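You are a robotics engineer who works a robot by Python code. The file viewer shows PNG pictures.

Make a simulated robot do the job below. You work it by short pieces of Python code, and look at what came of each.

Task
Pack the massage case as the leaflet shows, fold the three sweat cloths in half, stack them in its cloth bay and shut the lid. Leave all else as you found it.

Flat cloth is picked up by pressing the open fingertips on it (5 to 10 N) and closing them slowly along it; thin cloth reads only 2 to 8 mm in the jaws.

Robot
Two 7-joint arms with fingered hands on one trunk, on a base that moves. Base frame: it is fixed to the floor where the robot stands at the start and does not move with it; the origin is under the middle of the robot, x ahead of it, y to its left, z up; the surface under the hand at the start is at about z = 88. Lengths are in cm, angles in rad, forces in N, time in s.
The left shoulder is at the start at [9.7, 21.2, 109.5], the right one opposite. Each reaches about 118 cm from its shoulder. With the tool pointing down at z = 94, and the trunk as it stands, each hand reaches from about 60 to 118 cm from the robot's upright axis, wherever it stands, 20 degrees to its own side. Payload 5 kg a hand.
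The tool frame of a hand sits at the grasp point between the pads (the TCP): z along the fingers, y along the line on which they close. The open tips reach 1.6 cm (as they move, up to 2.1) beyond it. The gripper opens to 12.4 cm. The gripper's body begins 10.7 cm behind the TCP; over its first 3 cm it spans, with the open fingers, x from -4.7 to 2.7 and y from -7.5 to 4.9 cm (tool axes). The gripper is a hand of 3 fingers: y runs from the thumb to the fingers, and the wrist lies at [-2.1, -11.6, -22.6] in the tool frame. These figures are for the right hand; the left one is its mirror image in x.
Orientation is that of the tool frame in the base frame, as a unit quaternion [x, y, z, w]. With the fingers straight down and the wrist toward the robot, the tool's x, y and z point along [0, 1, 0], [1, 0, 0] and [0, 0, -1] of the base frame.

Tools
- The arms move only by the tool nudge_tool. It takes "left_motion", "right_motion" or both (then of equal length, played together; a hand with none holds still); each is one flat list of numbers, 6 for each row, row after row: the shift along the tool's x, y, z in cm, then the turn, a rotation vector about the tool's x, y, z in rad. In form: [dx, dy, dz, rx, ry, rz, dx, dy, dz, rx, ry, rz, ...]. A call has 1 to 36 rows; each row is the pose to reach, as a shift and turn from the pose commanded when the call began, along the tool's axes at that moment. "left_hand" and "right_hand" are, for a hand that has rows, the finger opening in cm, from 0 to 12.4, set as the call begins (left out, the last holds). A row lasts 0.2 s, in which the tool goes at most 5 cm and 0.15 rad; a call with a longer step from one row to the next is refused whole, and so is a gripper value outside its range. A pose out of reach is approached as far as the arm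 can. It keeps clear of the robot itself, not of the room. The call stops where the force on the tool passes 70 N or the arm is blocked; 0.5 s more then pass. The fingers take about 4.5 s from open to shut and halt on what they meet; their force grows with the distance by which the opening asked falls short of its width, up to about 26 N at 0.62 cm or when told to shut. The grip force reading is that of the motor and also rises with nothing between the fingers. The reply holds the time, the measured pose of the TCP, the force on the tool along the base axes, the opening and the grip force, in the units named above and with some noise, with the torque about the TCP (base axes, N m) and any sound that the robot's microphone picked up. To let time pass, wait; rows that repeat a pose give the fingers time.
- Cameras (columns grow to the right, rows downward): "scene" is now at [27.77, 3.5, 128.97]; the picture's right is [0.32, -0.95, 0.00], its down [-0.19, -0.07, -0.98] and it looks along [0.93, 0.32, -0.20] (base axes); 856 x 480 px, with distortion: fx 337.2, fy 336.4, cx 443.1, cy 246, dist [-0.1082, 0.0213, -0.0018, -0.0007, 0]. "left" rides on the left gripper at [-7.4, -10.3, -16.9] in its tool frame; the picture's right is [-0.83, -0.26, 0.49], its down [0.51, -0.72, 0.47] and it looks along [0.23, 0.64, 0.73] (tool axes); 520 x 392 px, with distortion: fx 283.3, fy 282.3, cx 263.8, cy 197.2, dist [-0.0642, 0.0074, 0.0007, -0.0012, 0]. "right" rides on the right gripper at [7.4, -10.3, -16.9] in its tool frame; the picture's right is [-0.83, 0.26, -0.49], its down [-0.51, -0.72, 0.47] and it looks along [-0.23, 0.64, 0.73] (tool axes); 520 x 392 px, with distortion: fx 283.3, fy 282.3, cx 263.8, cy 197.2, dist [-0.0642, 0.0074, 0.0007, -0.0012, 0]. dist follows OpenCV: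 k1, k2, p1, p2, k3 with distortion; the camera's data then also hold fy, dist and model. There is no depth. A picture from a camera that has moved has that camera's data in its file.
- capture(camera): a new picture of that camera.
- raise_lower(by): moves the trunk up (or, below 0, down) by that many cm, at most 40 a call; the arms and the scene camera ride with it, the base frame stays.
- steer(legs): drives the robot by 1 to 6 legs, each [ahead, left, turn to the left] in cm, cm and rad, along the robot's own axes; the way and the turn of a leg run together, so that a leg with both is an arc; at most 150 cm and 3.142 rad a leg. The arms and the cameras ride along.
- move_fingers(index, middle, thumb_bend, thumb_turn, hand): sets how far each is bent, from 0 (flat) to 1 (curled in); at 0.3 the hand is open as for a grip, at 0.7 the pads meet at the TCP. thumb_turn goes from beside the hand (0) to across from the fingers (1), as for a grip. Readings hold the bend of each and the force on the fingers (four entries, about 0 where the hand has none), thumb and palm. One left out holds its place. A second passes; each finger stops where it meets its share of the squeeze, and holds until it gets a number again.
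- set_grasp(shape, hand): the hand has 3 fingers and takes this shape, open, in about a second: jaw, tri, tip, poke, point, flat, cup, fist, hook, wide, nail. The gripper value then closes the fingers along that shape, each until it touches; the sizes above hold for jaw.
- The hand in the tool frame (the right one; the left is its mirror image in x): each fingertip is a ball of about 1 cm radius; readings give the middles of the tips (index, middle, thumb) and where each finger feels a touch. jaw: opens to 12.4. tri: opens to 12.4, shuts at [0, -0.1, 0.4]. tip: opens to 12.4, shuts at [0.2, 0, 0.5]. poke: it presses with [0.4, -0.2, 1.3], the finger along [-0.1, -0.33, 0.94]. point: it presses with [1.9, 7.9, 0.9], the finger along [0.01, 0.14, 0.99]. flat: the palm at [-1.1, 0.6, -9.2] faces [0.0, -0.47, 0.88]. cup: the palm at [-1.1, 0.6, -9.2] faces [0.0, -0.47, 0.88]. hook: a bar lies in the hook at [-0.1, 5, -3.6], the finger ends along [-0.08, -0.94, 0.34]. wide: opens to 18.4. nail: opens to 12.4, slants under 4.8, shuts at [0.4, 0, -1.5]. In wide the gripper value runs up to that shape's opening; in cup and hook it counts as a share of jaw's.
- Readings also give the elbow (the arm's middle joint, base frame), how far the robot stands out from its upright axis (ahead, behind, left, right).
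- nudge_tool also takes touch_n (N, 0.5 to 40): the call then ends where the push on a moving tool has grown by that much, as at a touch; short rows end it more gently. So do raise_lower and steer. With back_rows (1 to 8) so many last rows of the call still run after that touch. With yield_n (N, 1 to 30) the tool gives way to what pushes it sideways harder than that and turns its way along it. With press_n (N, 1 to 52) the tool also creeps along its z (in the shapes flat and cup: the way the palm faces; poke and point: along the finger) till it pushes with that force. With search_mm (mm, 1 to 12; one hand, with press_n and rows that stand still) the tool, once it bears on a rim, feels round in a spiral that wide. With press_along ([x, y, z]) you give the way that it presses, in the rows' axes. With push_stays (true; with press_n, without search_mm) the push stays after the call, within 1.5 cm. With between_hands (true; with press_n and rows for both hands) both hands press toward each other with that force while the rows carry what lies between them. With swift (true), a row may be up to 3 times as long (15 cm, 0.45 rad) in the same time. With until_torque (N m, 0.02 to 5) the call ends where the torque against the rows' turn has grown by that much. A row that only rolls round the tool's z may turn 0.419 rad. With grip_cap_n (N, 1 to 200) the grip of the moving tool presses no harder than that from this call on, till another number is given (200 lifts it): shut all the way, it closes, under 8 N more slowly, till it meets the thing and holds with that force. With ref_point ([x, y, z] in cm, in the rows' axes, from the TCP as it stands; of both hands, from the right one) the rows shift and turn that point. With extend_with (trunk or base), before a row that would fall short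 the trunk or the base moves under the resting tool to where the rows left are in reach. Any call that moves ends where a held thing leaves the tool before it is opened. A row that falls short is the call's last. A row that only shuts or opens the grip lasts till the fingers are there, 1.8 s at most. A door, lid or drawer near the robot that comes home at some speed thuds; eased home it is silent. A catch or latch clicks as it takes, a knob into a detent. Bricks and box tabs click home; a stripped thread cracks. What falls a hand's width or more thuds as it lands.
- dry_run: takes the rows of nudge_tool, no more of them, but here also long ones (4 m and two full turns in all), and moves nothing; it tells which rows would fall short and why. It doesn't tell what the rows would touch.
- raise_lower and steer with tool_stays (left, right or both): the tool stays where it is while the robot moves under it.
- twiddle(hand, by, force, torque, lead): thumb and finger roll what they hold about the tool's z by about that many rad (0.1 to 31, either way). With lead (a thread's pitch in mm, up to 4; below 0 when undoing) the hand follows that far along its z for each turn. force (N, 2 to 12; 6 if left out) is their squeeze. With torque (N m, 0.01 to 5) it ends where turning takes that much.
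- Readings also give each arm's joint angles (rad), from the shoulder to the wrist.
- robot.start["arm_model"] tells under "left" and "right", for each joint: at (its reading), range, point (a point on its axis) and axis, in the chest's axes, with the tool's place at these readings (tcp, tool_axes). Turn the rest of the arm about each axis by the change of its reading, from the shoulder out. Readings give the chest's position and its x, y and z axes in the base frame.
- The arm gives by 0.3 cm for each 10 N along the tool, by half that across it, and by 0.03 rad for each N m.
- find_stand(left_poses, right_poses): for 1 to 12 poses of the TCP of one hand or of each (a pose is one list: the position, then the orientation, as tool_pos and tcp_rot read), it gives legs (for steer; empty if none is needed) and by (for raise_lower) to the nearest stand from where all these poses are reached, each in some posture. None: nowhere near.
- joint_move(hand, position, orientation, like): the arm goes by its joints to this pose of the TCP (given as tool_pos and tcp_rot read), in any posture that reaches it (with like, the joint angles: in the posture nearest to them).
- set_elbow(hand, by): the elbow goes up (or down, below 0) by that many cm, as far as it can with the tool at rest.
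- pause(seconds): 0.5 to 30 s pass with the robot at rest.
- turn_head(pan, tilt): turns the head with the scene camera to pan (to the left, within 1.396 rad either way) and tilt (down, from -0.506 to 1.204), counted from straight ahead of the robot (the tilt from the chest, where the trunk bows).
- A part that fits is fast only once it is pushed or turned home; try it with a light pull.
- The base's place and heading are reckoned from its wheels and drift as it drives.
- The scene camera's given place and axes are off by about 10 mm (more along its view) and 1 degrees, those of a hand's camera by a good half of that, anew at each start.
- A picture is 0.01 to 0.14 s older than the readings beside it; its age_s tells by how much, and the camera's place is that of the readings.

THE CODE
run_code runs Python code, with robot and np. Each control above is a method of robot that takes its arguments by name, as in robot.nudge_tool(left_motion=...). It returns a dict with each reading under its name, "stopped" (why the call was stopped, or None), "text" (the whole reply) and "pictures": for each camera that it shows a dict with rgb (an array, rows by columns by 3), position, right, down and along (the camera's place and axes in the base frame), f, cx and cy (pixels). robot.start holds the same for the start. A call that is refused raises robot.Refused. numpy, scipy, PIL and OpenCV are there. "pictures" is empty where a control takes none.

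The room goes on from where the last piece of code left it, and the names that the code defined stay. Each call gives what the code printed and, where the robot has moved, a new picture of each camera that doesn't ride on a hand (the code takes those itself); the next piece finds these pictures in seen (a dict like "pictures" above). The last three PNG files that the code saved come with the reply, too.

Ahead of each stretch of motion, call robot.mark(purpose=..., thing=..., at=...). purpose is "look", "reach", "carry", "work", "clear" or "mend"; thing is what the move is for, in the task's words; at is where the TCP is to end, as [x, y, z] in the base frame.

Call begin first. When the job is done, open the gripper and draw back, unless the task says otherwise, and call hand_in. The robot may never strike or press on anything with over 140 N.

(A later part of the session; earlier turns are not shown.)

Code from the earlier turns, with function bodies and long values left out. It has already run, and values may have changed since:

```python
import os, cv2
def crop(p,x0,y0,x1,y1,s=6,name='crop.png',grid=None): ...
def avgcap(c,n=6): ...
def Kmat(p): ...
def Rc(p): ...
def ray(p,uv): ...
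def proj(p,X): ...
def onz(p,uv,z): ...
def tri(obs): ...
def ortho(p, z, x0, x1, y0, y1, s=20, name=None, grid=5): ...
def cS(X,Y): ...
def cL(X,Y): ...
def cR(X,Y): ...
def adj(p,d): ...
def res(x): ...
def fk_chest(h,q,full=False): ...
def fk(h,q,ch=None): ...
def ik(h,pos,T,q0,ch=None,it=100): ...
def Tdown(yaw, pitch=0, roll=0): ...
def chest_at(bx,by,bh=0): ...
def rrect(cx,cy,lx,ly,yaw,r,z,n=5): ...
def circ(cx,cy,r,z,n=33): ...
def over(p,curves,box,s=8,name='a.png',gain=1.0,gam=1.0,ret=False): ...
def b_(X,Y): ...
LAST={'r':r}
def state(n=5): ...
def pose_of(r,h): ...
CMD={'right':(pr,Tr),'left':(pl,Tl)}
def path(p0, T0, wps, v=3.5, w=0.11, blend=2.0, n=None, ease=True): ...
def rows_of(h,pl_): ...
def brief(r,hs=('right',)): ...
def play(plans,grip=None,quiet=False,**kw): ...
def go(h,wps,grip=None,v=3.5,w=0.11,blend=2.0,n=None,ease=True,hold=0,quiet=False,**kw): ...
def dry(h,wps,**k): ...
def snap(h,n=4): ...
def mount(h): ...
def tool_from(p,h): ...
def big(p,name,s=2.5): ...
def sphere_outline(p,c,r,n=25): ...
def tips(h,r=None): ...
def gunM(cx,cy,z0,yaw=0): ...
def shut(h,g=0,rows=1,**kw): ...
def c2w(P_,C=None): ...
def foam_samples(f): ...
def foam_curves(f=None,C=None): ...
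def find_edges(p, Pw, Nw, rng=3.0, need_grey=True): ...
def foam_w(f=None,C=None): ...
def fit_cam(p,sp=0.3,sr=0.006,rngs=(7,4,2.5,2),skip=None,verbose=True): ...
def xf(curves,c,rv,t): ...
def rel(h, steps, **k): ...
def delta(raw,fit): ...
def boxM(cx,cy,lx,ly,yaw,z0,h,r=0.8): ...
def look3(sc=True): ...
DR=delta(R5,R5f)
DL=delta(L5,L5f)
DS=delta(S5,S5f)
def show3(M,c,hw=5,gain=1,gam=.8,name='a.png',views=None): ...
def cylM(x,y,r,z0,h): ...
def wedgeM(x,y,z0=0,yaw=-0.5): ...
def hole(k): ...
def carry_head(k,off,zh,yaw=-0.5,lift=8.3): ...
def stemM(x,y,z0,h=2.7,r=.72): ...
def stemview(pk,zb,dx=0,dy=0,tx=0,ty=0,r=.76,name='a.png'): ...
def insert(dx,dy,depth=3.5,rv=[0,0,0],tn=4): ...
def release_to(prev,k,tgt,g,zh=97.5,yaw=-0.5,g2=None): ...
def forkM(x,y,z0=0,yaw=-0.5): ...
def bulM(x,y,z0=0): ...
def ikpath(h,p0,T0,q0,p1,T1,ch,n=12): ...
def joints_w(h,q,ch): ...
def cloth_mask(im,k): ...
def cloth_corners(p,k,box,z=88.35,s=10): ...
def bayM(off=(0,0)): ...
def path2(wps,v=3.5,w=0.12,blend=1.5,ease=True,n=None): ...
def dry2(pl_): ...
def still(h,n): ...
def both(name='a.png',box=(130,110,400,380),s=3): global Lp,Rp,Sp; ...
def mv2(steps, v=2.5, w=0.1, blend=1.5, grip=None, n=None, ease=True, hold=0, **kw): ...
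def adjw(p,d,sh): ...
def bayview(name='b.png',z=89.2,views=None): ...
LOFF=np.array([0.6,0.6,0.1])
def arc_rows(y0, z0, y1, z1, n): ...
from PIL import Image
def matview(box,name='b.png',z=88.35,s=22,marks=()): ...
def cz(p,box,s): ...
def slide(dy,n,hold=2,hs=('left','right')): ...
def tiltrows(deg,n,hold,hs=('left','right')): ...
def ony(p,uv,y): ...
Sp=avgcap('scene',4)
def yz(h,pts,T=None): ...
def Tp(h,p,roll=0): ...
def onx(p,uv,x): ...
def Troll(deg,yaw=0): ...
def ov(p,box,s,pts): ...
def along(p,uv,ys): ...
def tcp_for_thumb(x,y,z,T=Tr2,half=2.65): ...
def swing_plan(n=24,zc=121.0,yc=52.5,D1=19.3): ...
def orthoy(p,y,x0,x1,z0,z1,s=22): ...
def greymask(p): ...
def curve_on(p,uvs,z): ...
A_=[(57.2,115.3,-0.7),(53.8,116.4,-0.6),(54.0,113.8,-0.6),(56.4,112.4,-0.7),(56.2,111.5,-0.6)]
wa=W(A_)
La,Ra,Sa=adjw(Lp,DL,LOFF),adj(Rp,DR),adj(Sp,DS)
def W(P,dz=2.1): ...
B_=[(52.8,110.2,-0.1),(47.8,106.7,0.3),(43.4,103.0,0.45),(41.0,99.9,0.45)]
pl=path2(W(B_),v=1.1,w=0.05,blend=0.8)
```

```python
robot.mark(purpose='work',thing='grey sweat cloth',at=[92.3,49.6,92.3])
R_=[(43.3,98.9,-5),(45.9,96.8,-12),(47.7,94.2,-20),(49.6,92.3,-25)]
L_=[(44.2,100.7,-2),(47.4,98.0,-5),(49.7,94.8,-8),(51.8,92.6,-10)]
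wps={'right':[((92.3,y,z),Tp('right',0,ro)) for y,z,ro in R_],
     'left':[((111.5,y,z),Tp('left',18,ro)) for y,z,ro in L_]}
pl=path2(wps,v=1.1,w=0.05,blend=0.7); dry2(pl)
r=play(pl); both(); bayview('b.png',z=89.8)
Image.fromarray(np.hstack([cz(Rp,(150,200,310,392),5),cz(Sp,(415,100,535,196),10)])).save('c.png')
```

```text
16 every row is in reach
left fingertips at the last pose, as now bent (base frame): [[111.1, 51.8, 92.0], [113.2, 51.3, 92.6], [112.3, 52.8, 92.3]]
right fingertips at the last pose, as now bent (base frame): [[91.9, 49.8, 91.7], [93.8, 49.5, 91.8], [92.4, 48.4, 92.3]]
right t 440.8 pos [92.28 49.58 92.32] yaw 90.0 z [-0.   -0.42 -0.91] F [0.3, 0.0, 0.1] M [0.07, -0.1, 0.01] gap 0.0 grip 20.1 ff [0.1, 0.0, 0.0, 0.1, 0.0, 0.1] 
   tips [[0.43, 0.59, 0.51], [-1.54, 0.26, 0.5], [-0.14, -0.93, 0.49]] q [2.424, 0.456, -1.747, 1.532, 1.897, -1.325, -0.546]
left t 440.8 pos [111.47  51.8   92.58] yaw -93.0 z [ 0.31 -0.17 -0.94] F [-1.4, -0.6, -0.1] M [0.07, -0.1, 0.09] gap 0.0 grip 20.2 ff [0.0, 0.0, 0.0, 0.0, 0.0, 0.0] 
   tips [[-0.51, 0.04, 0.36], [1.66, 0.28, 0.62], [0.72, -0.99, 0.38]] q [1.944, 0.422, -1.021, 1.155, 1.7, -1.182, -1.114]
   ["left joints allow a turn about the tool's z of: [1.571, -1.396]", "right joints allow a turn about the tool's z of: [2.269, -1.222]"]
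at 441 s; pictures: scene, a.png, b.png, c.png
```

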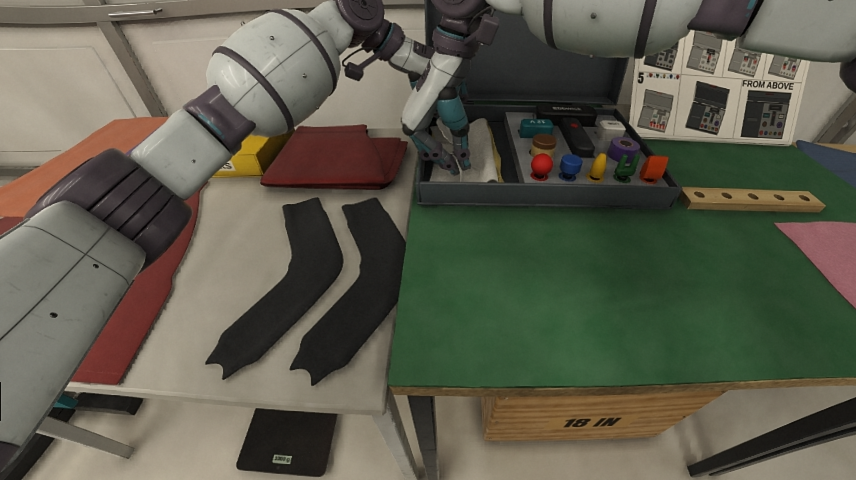

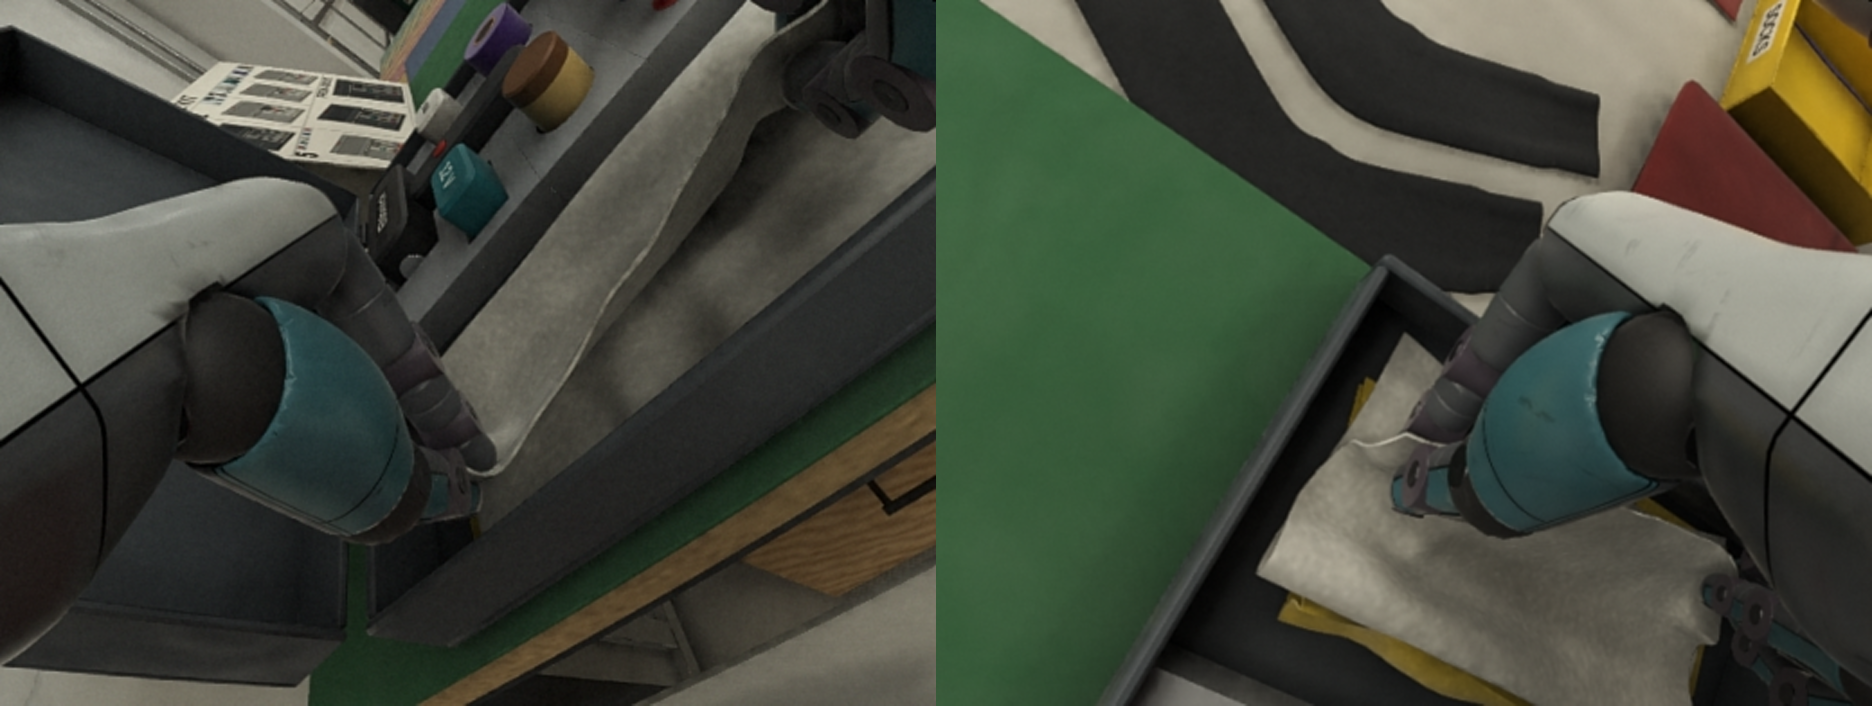

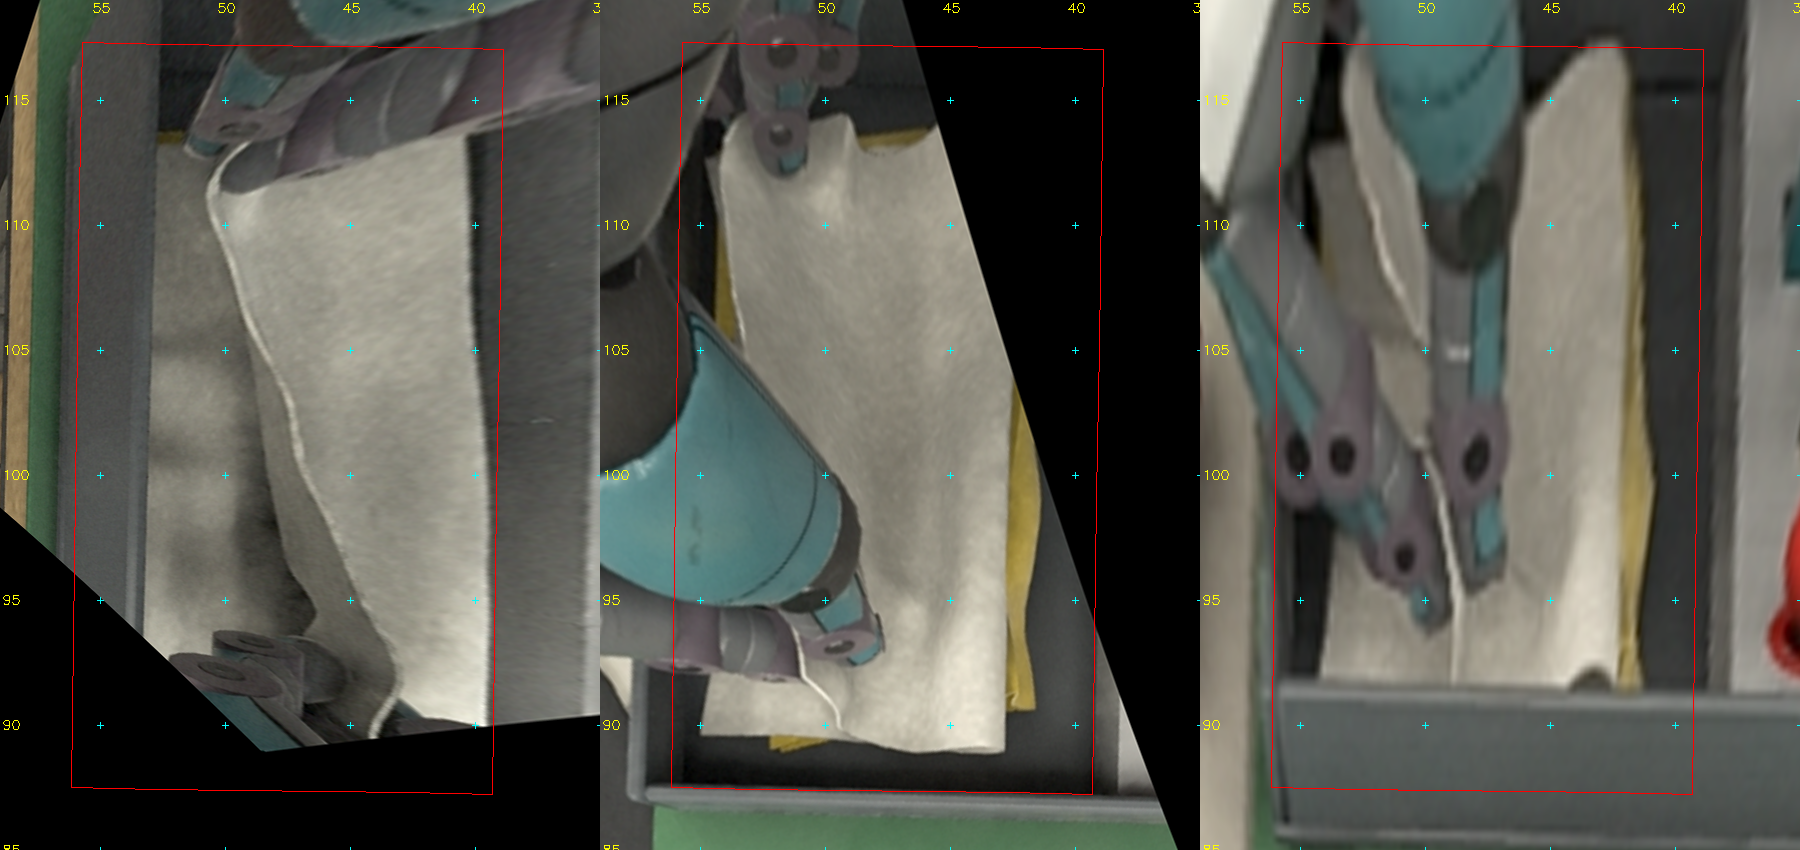

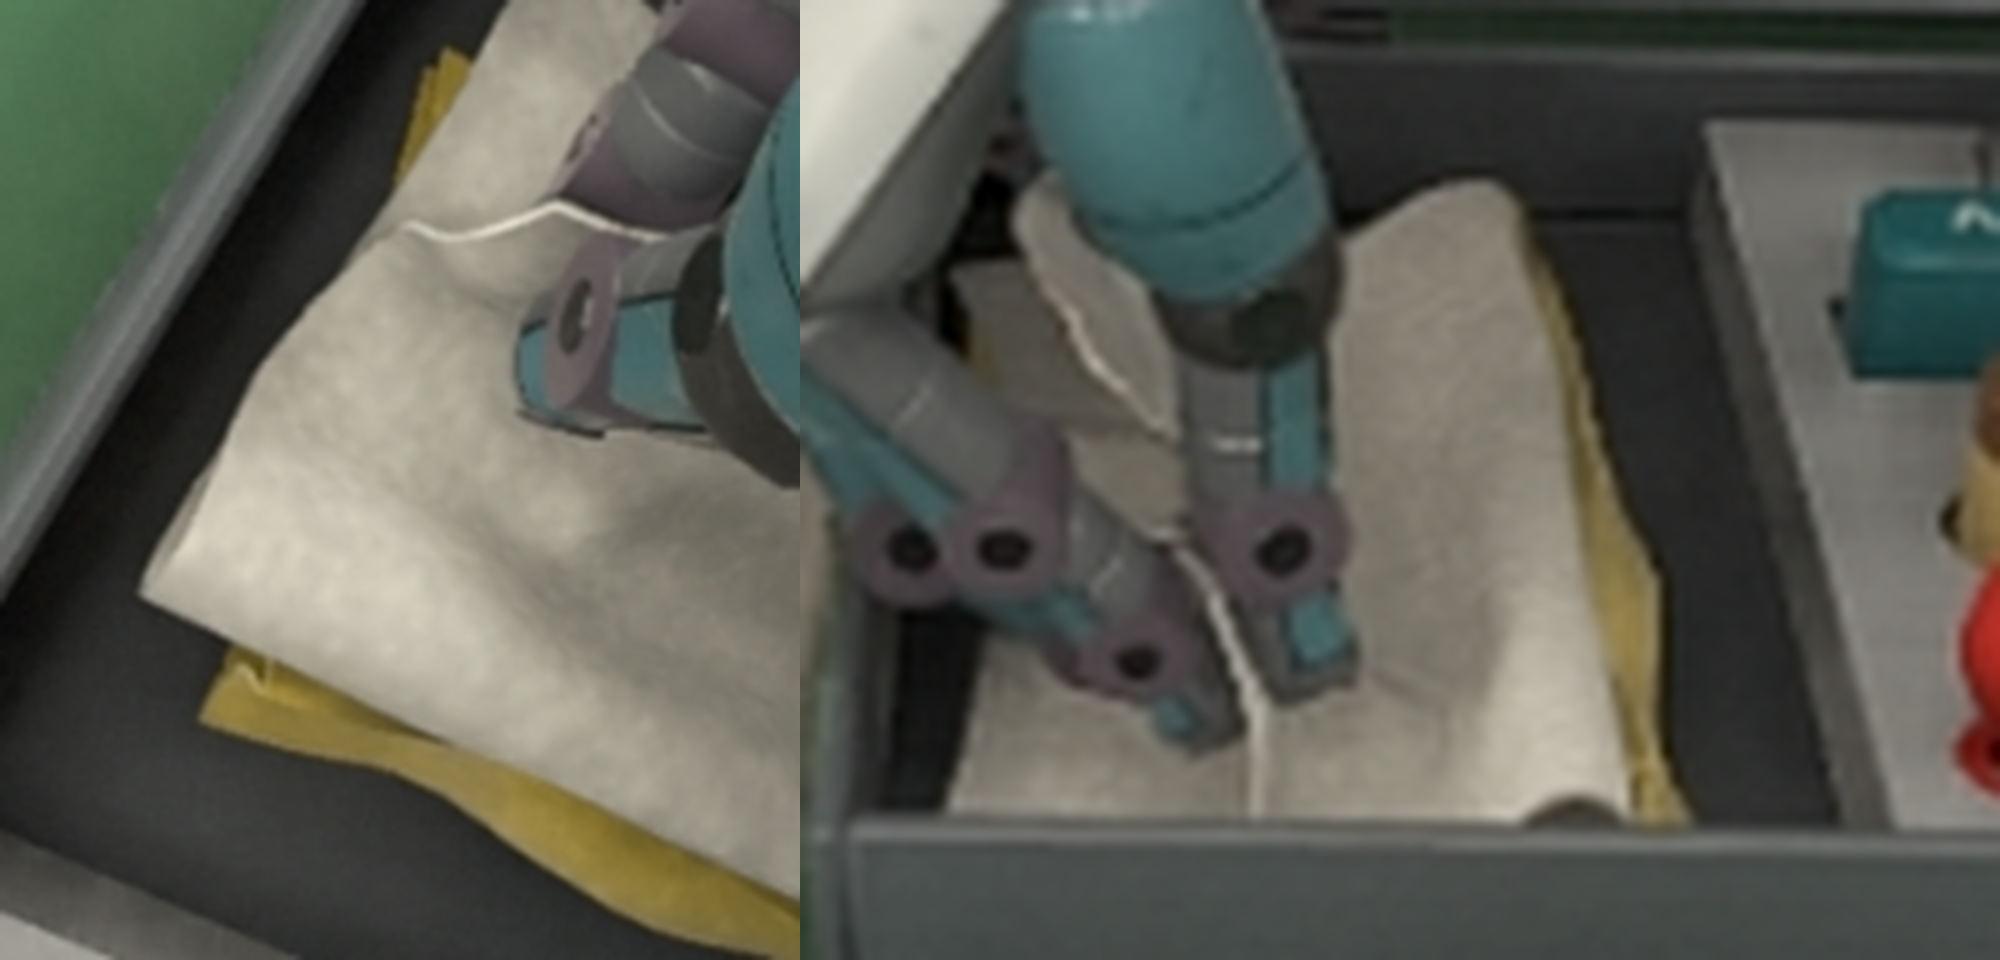

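```python
robot.mark(purpose='clear',thing='grey sweat cloth',at=[91.5,53.0,101.5])
pl={}
for h,d in (('right',[(0,0.6,0.1),(0,2.6,3.0),(-0.8,3.4,9.2)]),('left',[(0,0.2,0.1),(-0.5,0.9,3.0),(-2.0,1.2,9.0)])):
    p0,T0=CMD[h]
    pl[h]=[(p0,T0)]*2+[(p0+np.array(d[0])*k/2,T0) for k in (1,2)]+path(p0+np.array(d[0]),T0,[(p0+np.array(d[1]),T0),(p0+np.array(d[2]),Tp(h,18 if h=='left' else 0))],1.5,0.09,0.8,9)
r=play(pl,grip=2.4); both(); bayview('b.png',z=89.8)
Image.fromarray(np.hstack([cz(Rp,(150,200,310,392),5),cz(Sp,(415,100,535,196),10)])).save('c.png')
```

```text
right t 444.9 pos [ 91.48  53.04 101.57] yaw 90.0 z [ 0.  0. -1.] F [0.2, -0.1, -0.1] M [0.02, 0.03, 0.02] gap 2.55 grip 0.2 ff [0.1, 0.0, 0.0, 0.1, 0.0, 0.0] 
   tips [[0.86, 2.13, 0.52], [-1.65, 2.21, 0.48], [0.02, -2.35, 0.37]] q [2.377, 0.585, -1.538, 1.58, 2.089, -1.161, -0.627]
left t 444.9 pos [109.48  53.06 101.61] yaw -89.7 z [ 0.31 -0.   -0.95] F [-0.7, 0.0, -0.1] M [0.0, -0.12, 0.05] gap 2.28 grip 0.1 ff [0.1, 0.0, 0.0, 0.0, 0.0, 0.1] 
   tips [[-0.76, 2.18, 0.48], [1.57, 2.15, 0.48], [-0.01, -2.24, 0.43]] q [2.108, 0.429, -1.087, 1.211, 1.627, -1.312, -0.925]
   ["left joints allow a turn about the tool's z of: [1.92, -1.222]", "right joints allow a turn about the tool's z of: [2.269, -1.396]"]
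at 445 s; pictures: scene, a.png, b.png, c.png
```

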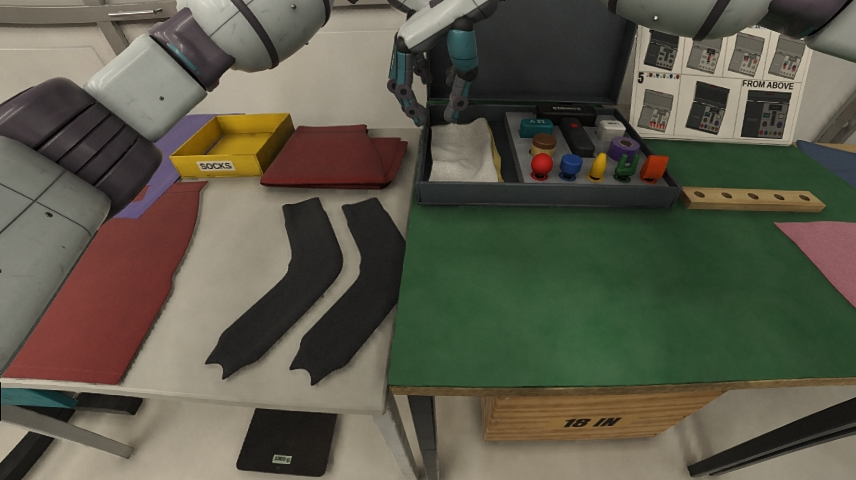

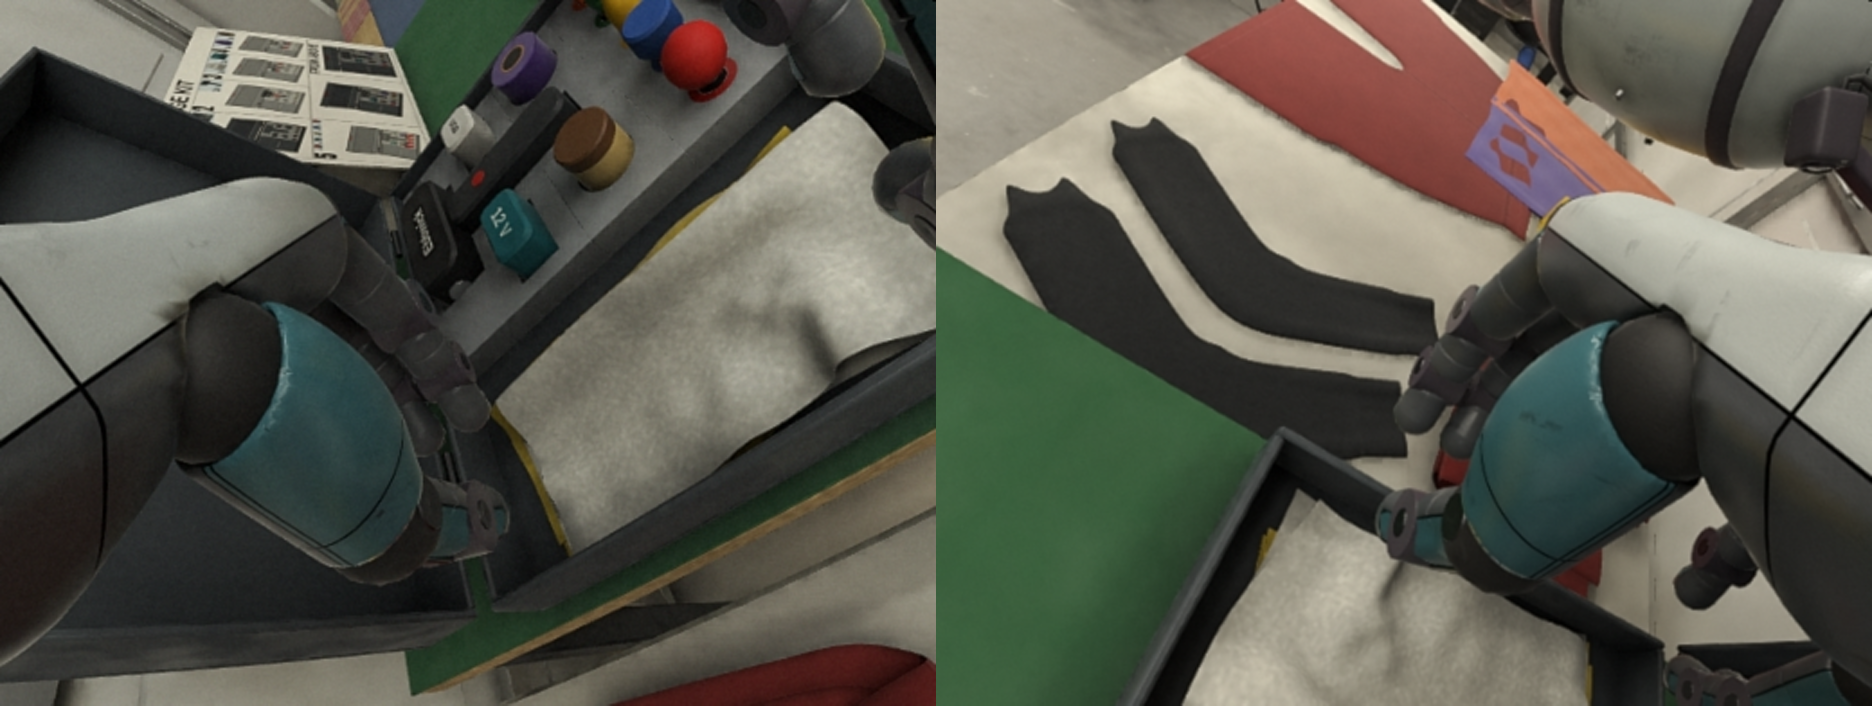

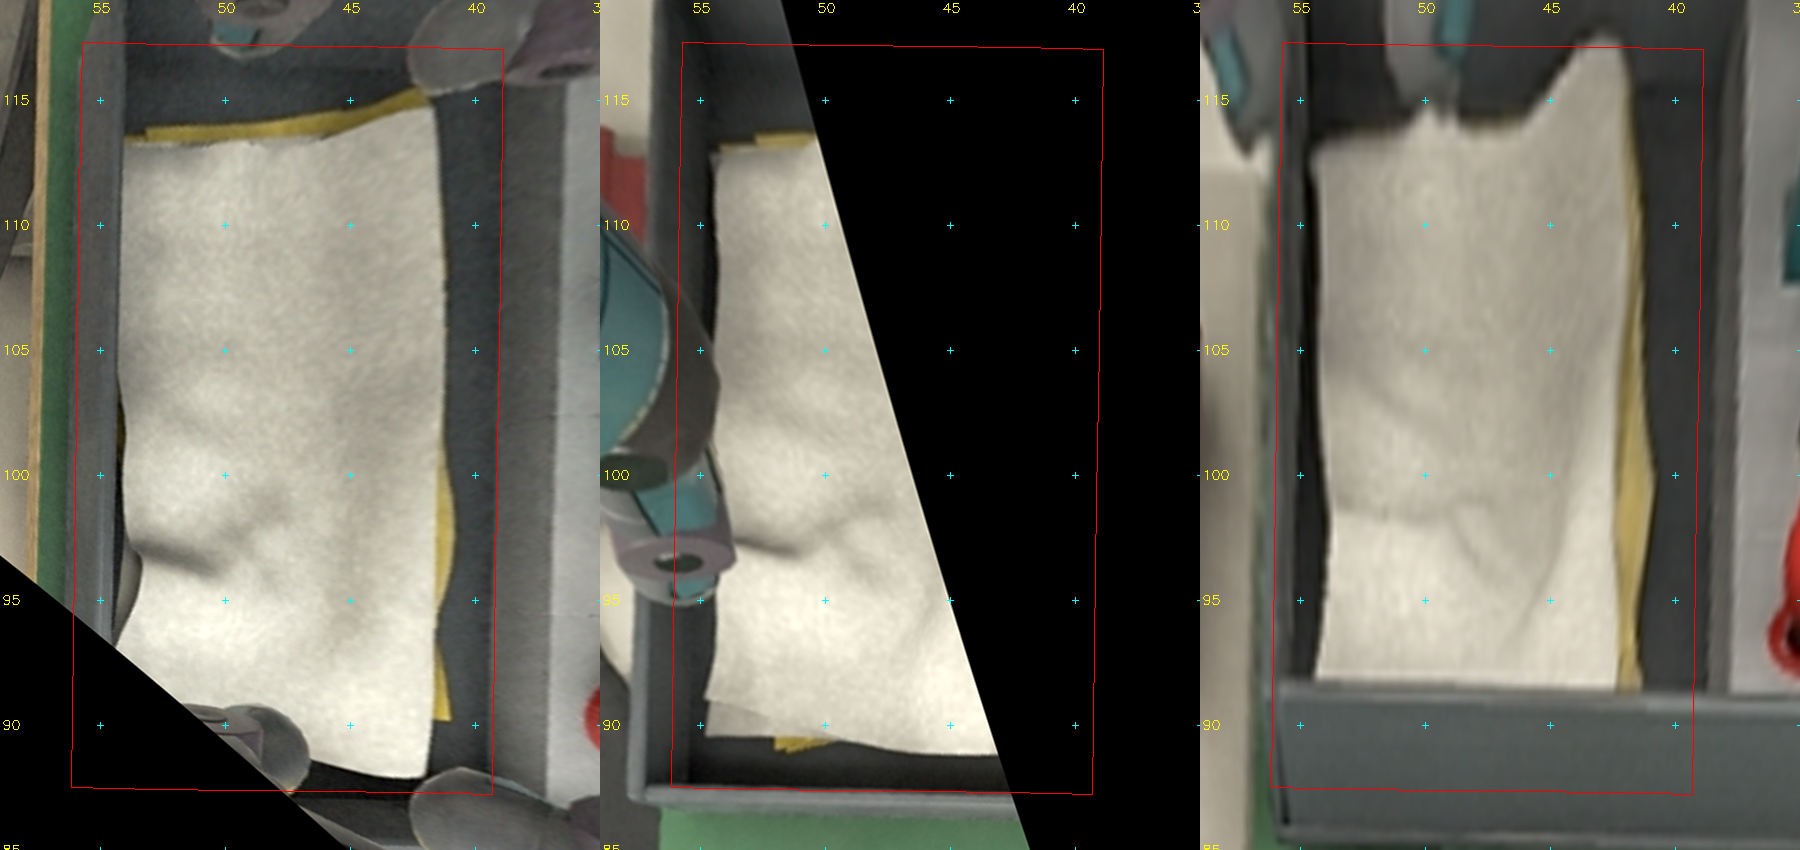

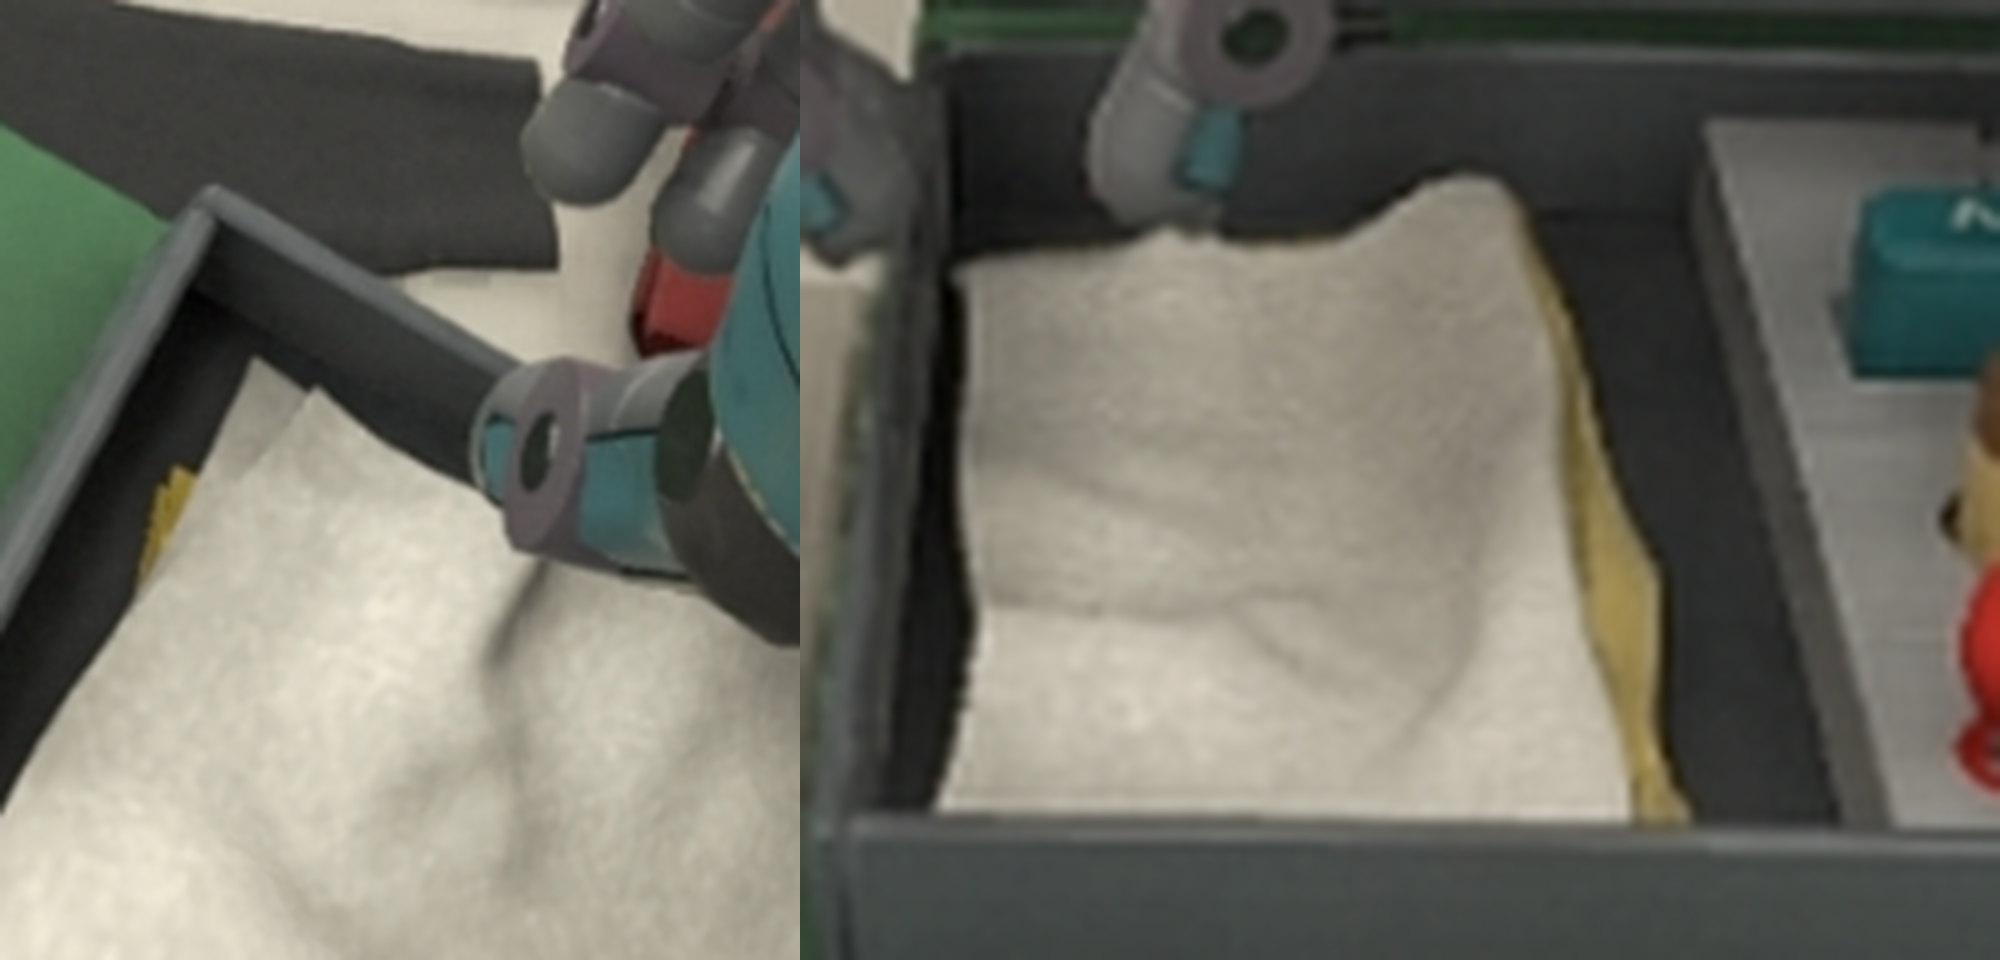

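```python
r=LAST['r']; print(r['robot x, y, heading'],r['right_elbow'],r['left_elbow'])
by=r['robot x, y, heading'][1]
wps={'right':[((86,52.5,104),Tp('right',0)),((60,by,103),Tp('right',0)),((60,by,89.5),Tp('right',0))],
     'left':[((105,52.5,104),Tp('left',12)),((80.5,by,103),Tp('left',0)),((80.5,by,89.5),Tp('left',0))]}
dry2(path2(wps,v=4,w=0.1))
wps={'right':[((86,52.5,104),Tp('right',0)),((60,by,103),Tp('right',0)),((60,by-8,116),Tp('right',0))],
     'left':[((105,52.5,104),Tp('left',12)),((80.5,by,103),Tp('left',0)),((80.5,by-8,116),Tp('left',0))]}
dry2(path2(wps,v=4,w=0.1))
```

```text
[16.46, 52.13, -0.012] [66.82, 6.71, 117.71] [71.39, 89.38, 107.8]
14 every row is in reach
left fingertips at the last pose, as now bent (base frame): [[79.7, 50.0, 89.0], [82.1, 50.0, 89.0], [80.5, 54.5, 89.1]]
right fingertips at the last pose, as now bent (base frame): [[59.0, 54.2, 89.1], [61.5, 54.2, 89.1], [59.9, 49.7, 89.2]]
14 every row is in reach
left fingertips at the last pose, as now bent (base frame): [[79.7, 42.0, 115.5], [82.1, 42.0, 115.5], [80.5, 46.5, 115.6]]
right fingertips at the last pose, as now bent (base frame): [[59.1, 46.3, 115.6], [61.6, 46.3, 115.6], [60.1, 41.8, 115.7]]
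at 445 s; pictures: scene
```

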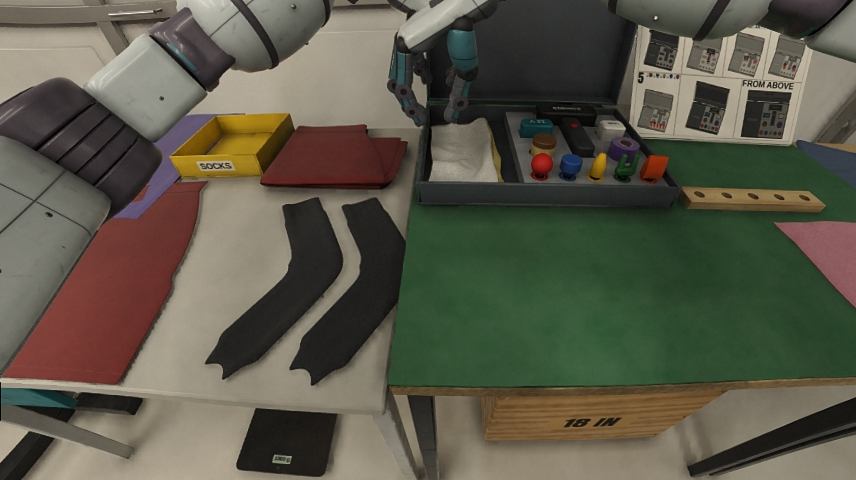

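```python
robot.mark(purpose='reach',thing='pink sweat cloth',at=[60.0,-6.2,99.0])
wps={'right':[((84,52.5,103),Tp('right',0)),((60.5,52,100),Tp('right',0))],
     'left':[((103,52.8,103),Tp('left',12)),((80.5,52.3,100),Tp('left',0))]}
pl=path2(wps,v=3.5,w=0.1); r=play(pl,grip=2.7); print(r['right_elbow'],r['left_elbow'])
Sq=avgcap('scene',3); Image.fromarray(cv2.resize(Sq['rgb'],None,fx=2,fy=2,interpolation=cv2.INTER_CUBIC)).save('b.png')
if r['stopped'] is None and min(r['right_elbow'][2],r['left_elbow'][2])>99:
    r=robot.steer(legs=[[0.4,-58,0.012]]); LAST['r']=r
    for h in ('left','right'): CMD[h]=pose_of(r,h)
    brief(r,('left','right')); print(r['robot x, y, heading'])
    both()
```

```text
right t 447.7 pos [ 60.44  51.96 100.07] yaw 89.9 z [-0.  0. -1.] F [0.1, 0.2, 0.0] M [-0.04, 0.02, 0.01] gap 2.62 grip 0.0 ff [0.0, 0.0, 0.2, 0.0, 0.0, 0.0] 
   tips [[0.97, 2.31, 0.48], [-1.62, 2.28, 0.53], [0.05, -2.45, 0.44]] q [2.52, 0.857, -1.562, 2.403, 1.93, -0.939, -0.037]
left t 447.7 pos [ 80.45  52.46 100.03] yaw -90.0 z [ 0.  0. -1.] F [-0.7, -0.3, -0.3] M [0.04, -0.1, 0.04] gap 2.42 grip 0.0 ff [0.0, 0.1, 0.1, 0.1, 0.1, 0.1] 
   tips [[-0.86, 2.33, 0.51], [1.66, 2.25, 0.53], [-0.07, -2.38, 0.37]] q [2.007, 0.691, -1.051, 1.934, 1.789, -1.382, -0.33]
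   ["left joints allow a turn about the tool's z of: [2.618, -3.316]", "right joints allow a turn about the tool's z of: [0.349, -3.316]"]
[57.8, -3.6, 120.8] [65.21, 100.5, 104.4]
left t 453.3 pos [ 80.59  -4.98 100.03] yaw -89.7 z [ 0.  0. -1.] F [-0.8, 0.2, 0.1] M [-0.01, -0.13, 0.07] gap 2.42 grip 0.1 ff [0.0, 0.0, 0.0, 0.0, 0.0, 0.1] 
   tips [[-0.86, 2.33, 0.51], [1.66, 2.25, 0.53], [-0.07, -2.38, 0.37]] q [2.007, 0.691, -1.052, 1.932, 1.789, -1.384, -0.33]
right t 453.3 pos [ 60.57  -5.57 100.07] yaw 90.2 z [-0. -0. -1.] F [0.0, 0.3, 0.6] M [-0.1, -0.01, 0.01] gap 2.62 grip 0.0 ff [0.0, 0.1, 0.1, 0.0, 0.1, 0.1] 
   tips [[0.97, 2.31, 0.48], [-1.62, 2.28, 0.53], [0.05, -2.45, 0.44]] q [2.52, 0.855, -1.562, 2.402, 1.93, -0.939, -0.037]
[16.85, -6.42, -0.004]
at 453 s; pictures: scene, b.png, a.png
```

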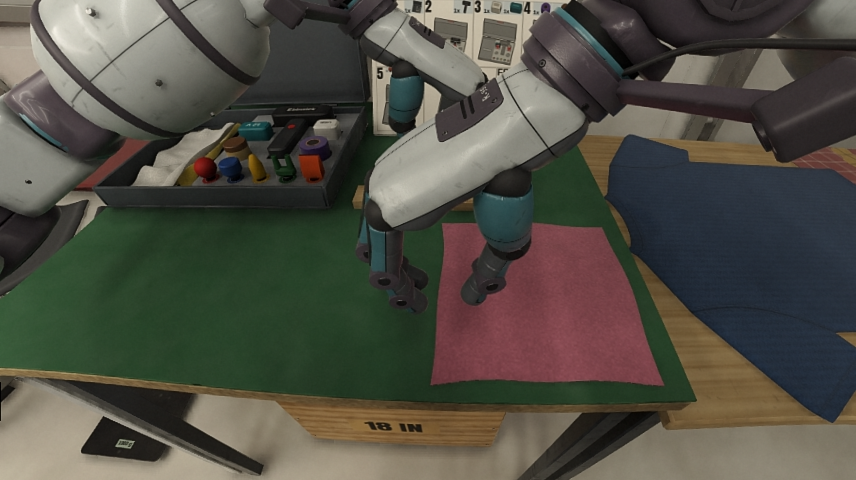

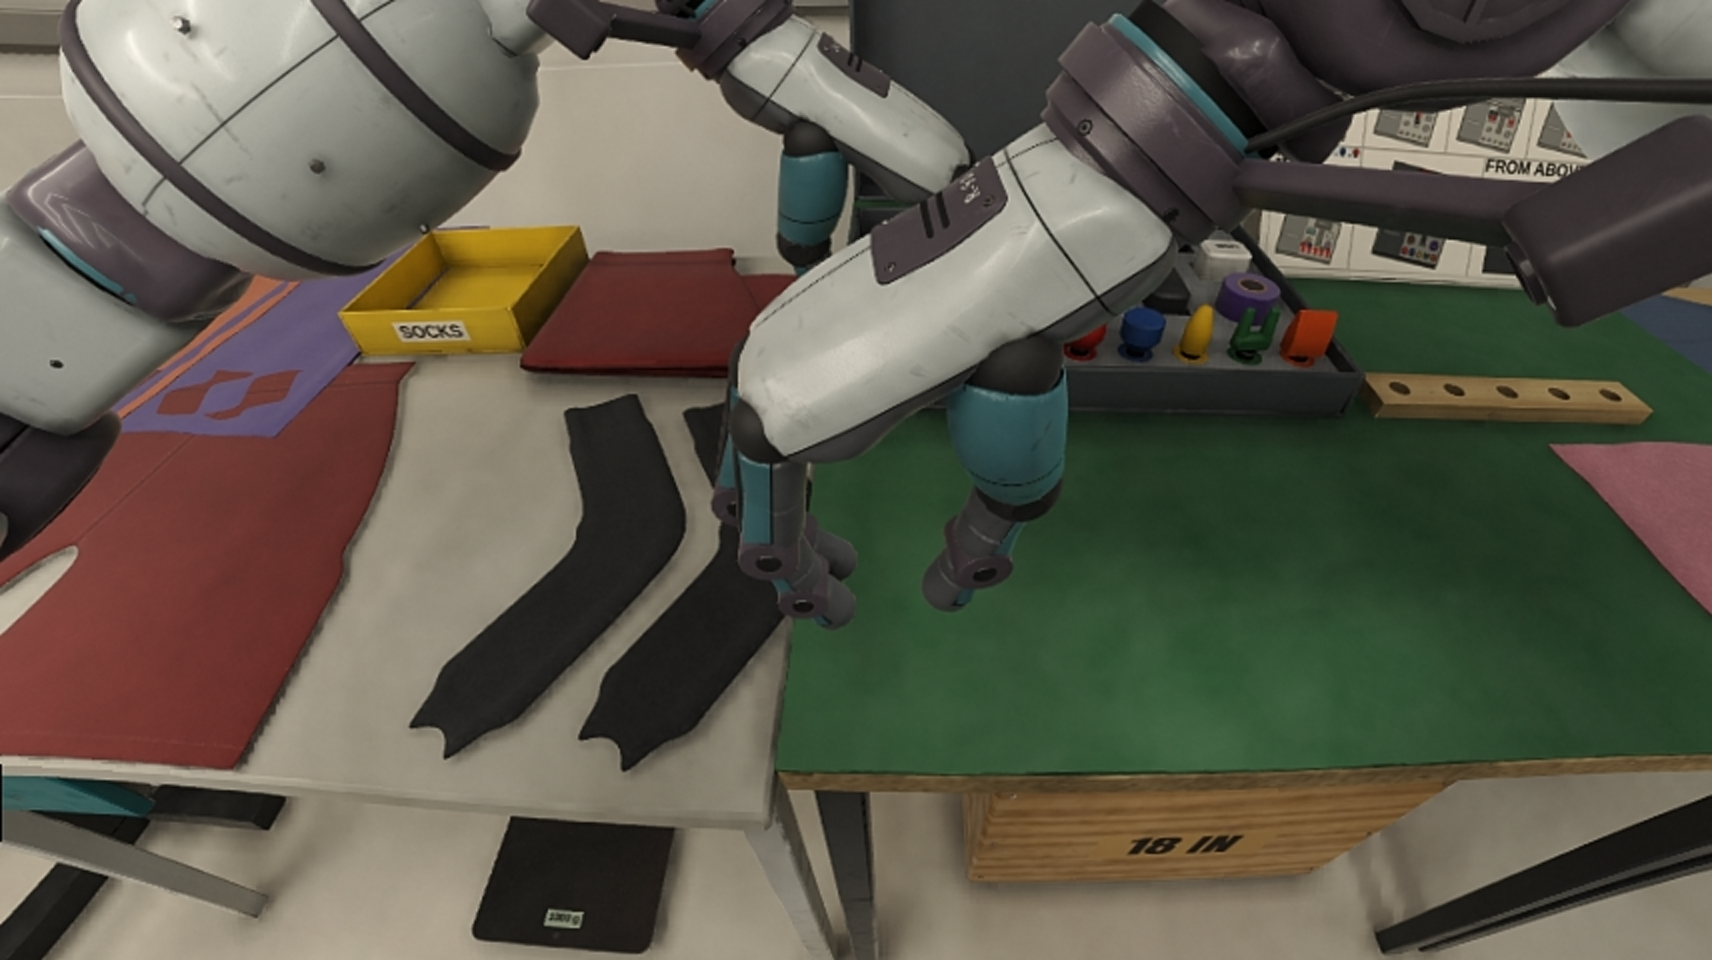

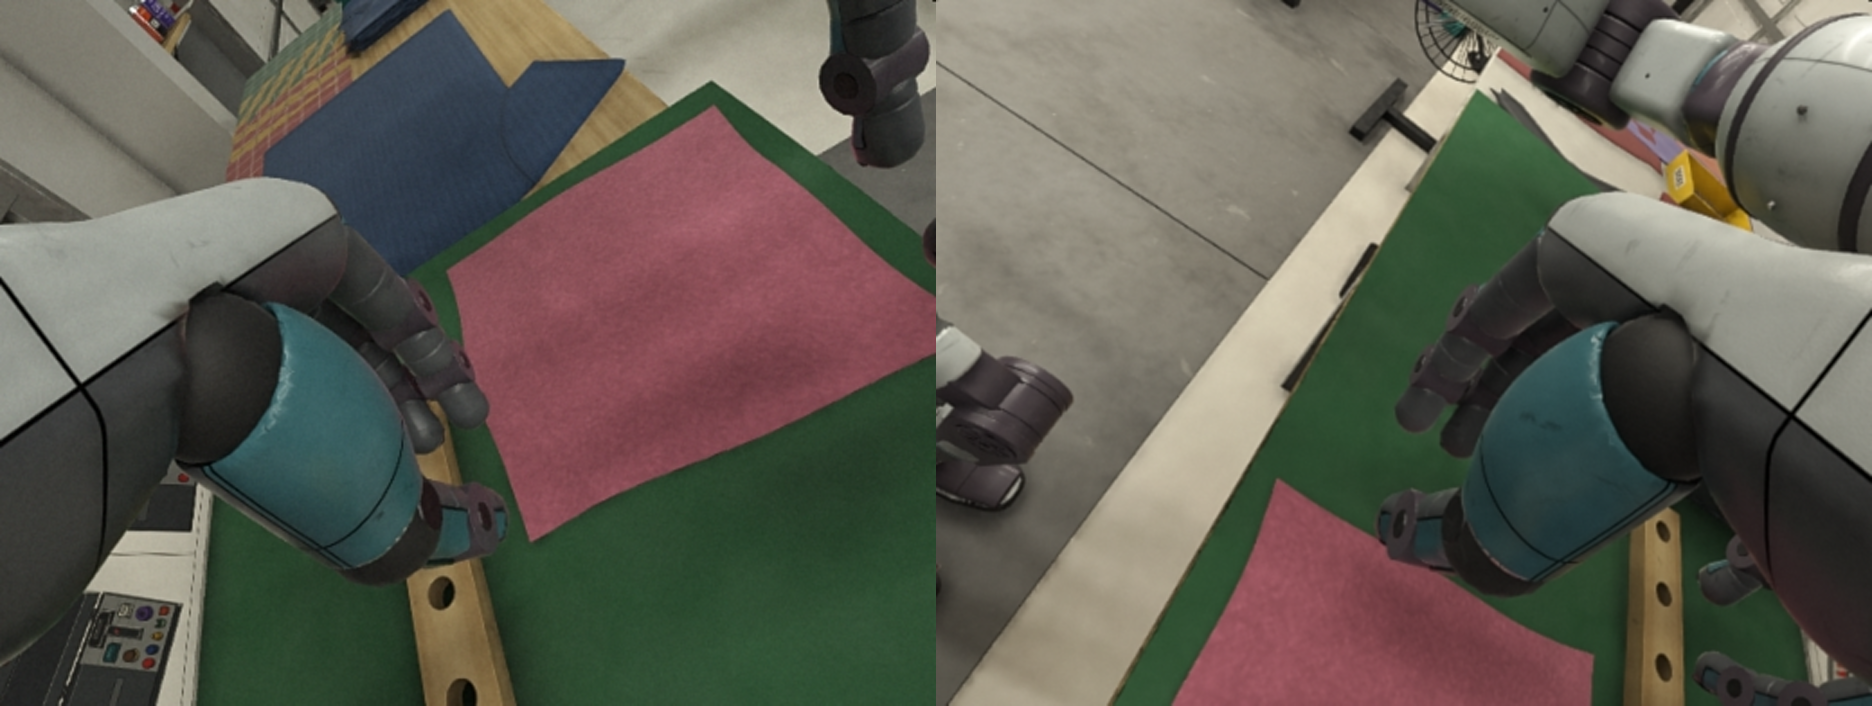

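```python
matview((54,86,-32,-2),'b.png',z=88.35,s=22)
for nm,p in (('L raw',adj(Lp,DL)),('L',adjw(Lp,DL,LOFF)),('R',adj(Rp,DR)),('S',adj(Sp,DS))):
    im=ortho(p,88.35,54,86,-32,0,10,None,0); m=cloth_mask(im,'pink')
    out=[]
    for x in (58,59,60,61,62,65,70,75,78,79,80,81,82):
        row=m[int((86-x)*10)]; idx=np.nonzero(row)[0]
        out.append(round(0-idx[0]/10,1) if len(idx) else None)
    print(nm,out,cloth_corners(p,'pink',(54,86,-32,0))[0].round(1).tolist())
```

```text
L raw [np.float64(-16.1), np.float64(-5.5), np.float64(-4.3), np.float64(-4.1), np.float64(-4.1), np.float64(-4.2), np.float64(-4.4), np.float64(-5.0), np.float64(-5.1), np.float64(-5.1), np.float64(-5.1), np.float64(-5.0), np.float64(-4.9)] [[83.0, -4.9], [82.1, -29.5], [57.2, -28.5], [60.2, -4.0]]
L [np.float64(-6.5), np.float64(-5.4), np.float64(-4.6), np.float64(-4.7), np.float64(-4.7), np.float64(-4.8), np.float64(-5.1), np.float64(-5.6), np.float64(-5.7), np.float64(-5.7), np.float64(-5.6), np.float64(-5.5), np.float64(-5.5)] [[82.4, -5.5], [81.5, -30.0], [56.7, -29.0], [59.6, -4.6]]
R [np.float64(-4.1), np.float64(-4.2), np.float64(-4.3), np.float64(-4.4), np.float64(-4.5), np.float64(-4.7), np.float64(-4.9), np.float64(-5.4), np.float64(-5.5), np.float64(-5.5), np.float64(-5.4), np.float64(-5.3), np.float64(-5.2)] [[82.4, -5.3], [82.4, -8.2], [57.6, -15.6], [57.4, -4.1]]
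S [np.float64(-4.5), np.float64(-4.5), np.float64(-4.6), np.float64(-4.7), np.float64(-4.8), np.float64(-4.9), np.float64(-5.1), np.float64(-5.6), np.float64(-5.8), np.float64(-5.7), np.float64(-5.6), np.float64(-5.6), np.float64(-5.5)] [[82.4, -5.6], [81.4, -30.1], [56.4, -29.3], [57.2, -4.4]]
at 453 s; pictures: b.png
```

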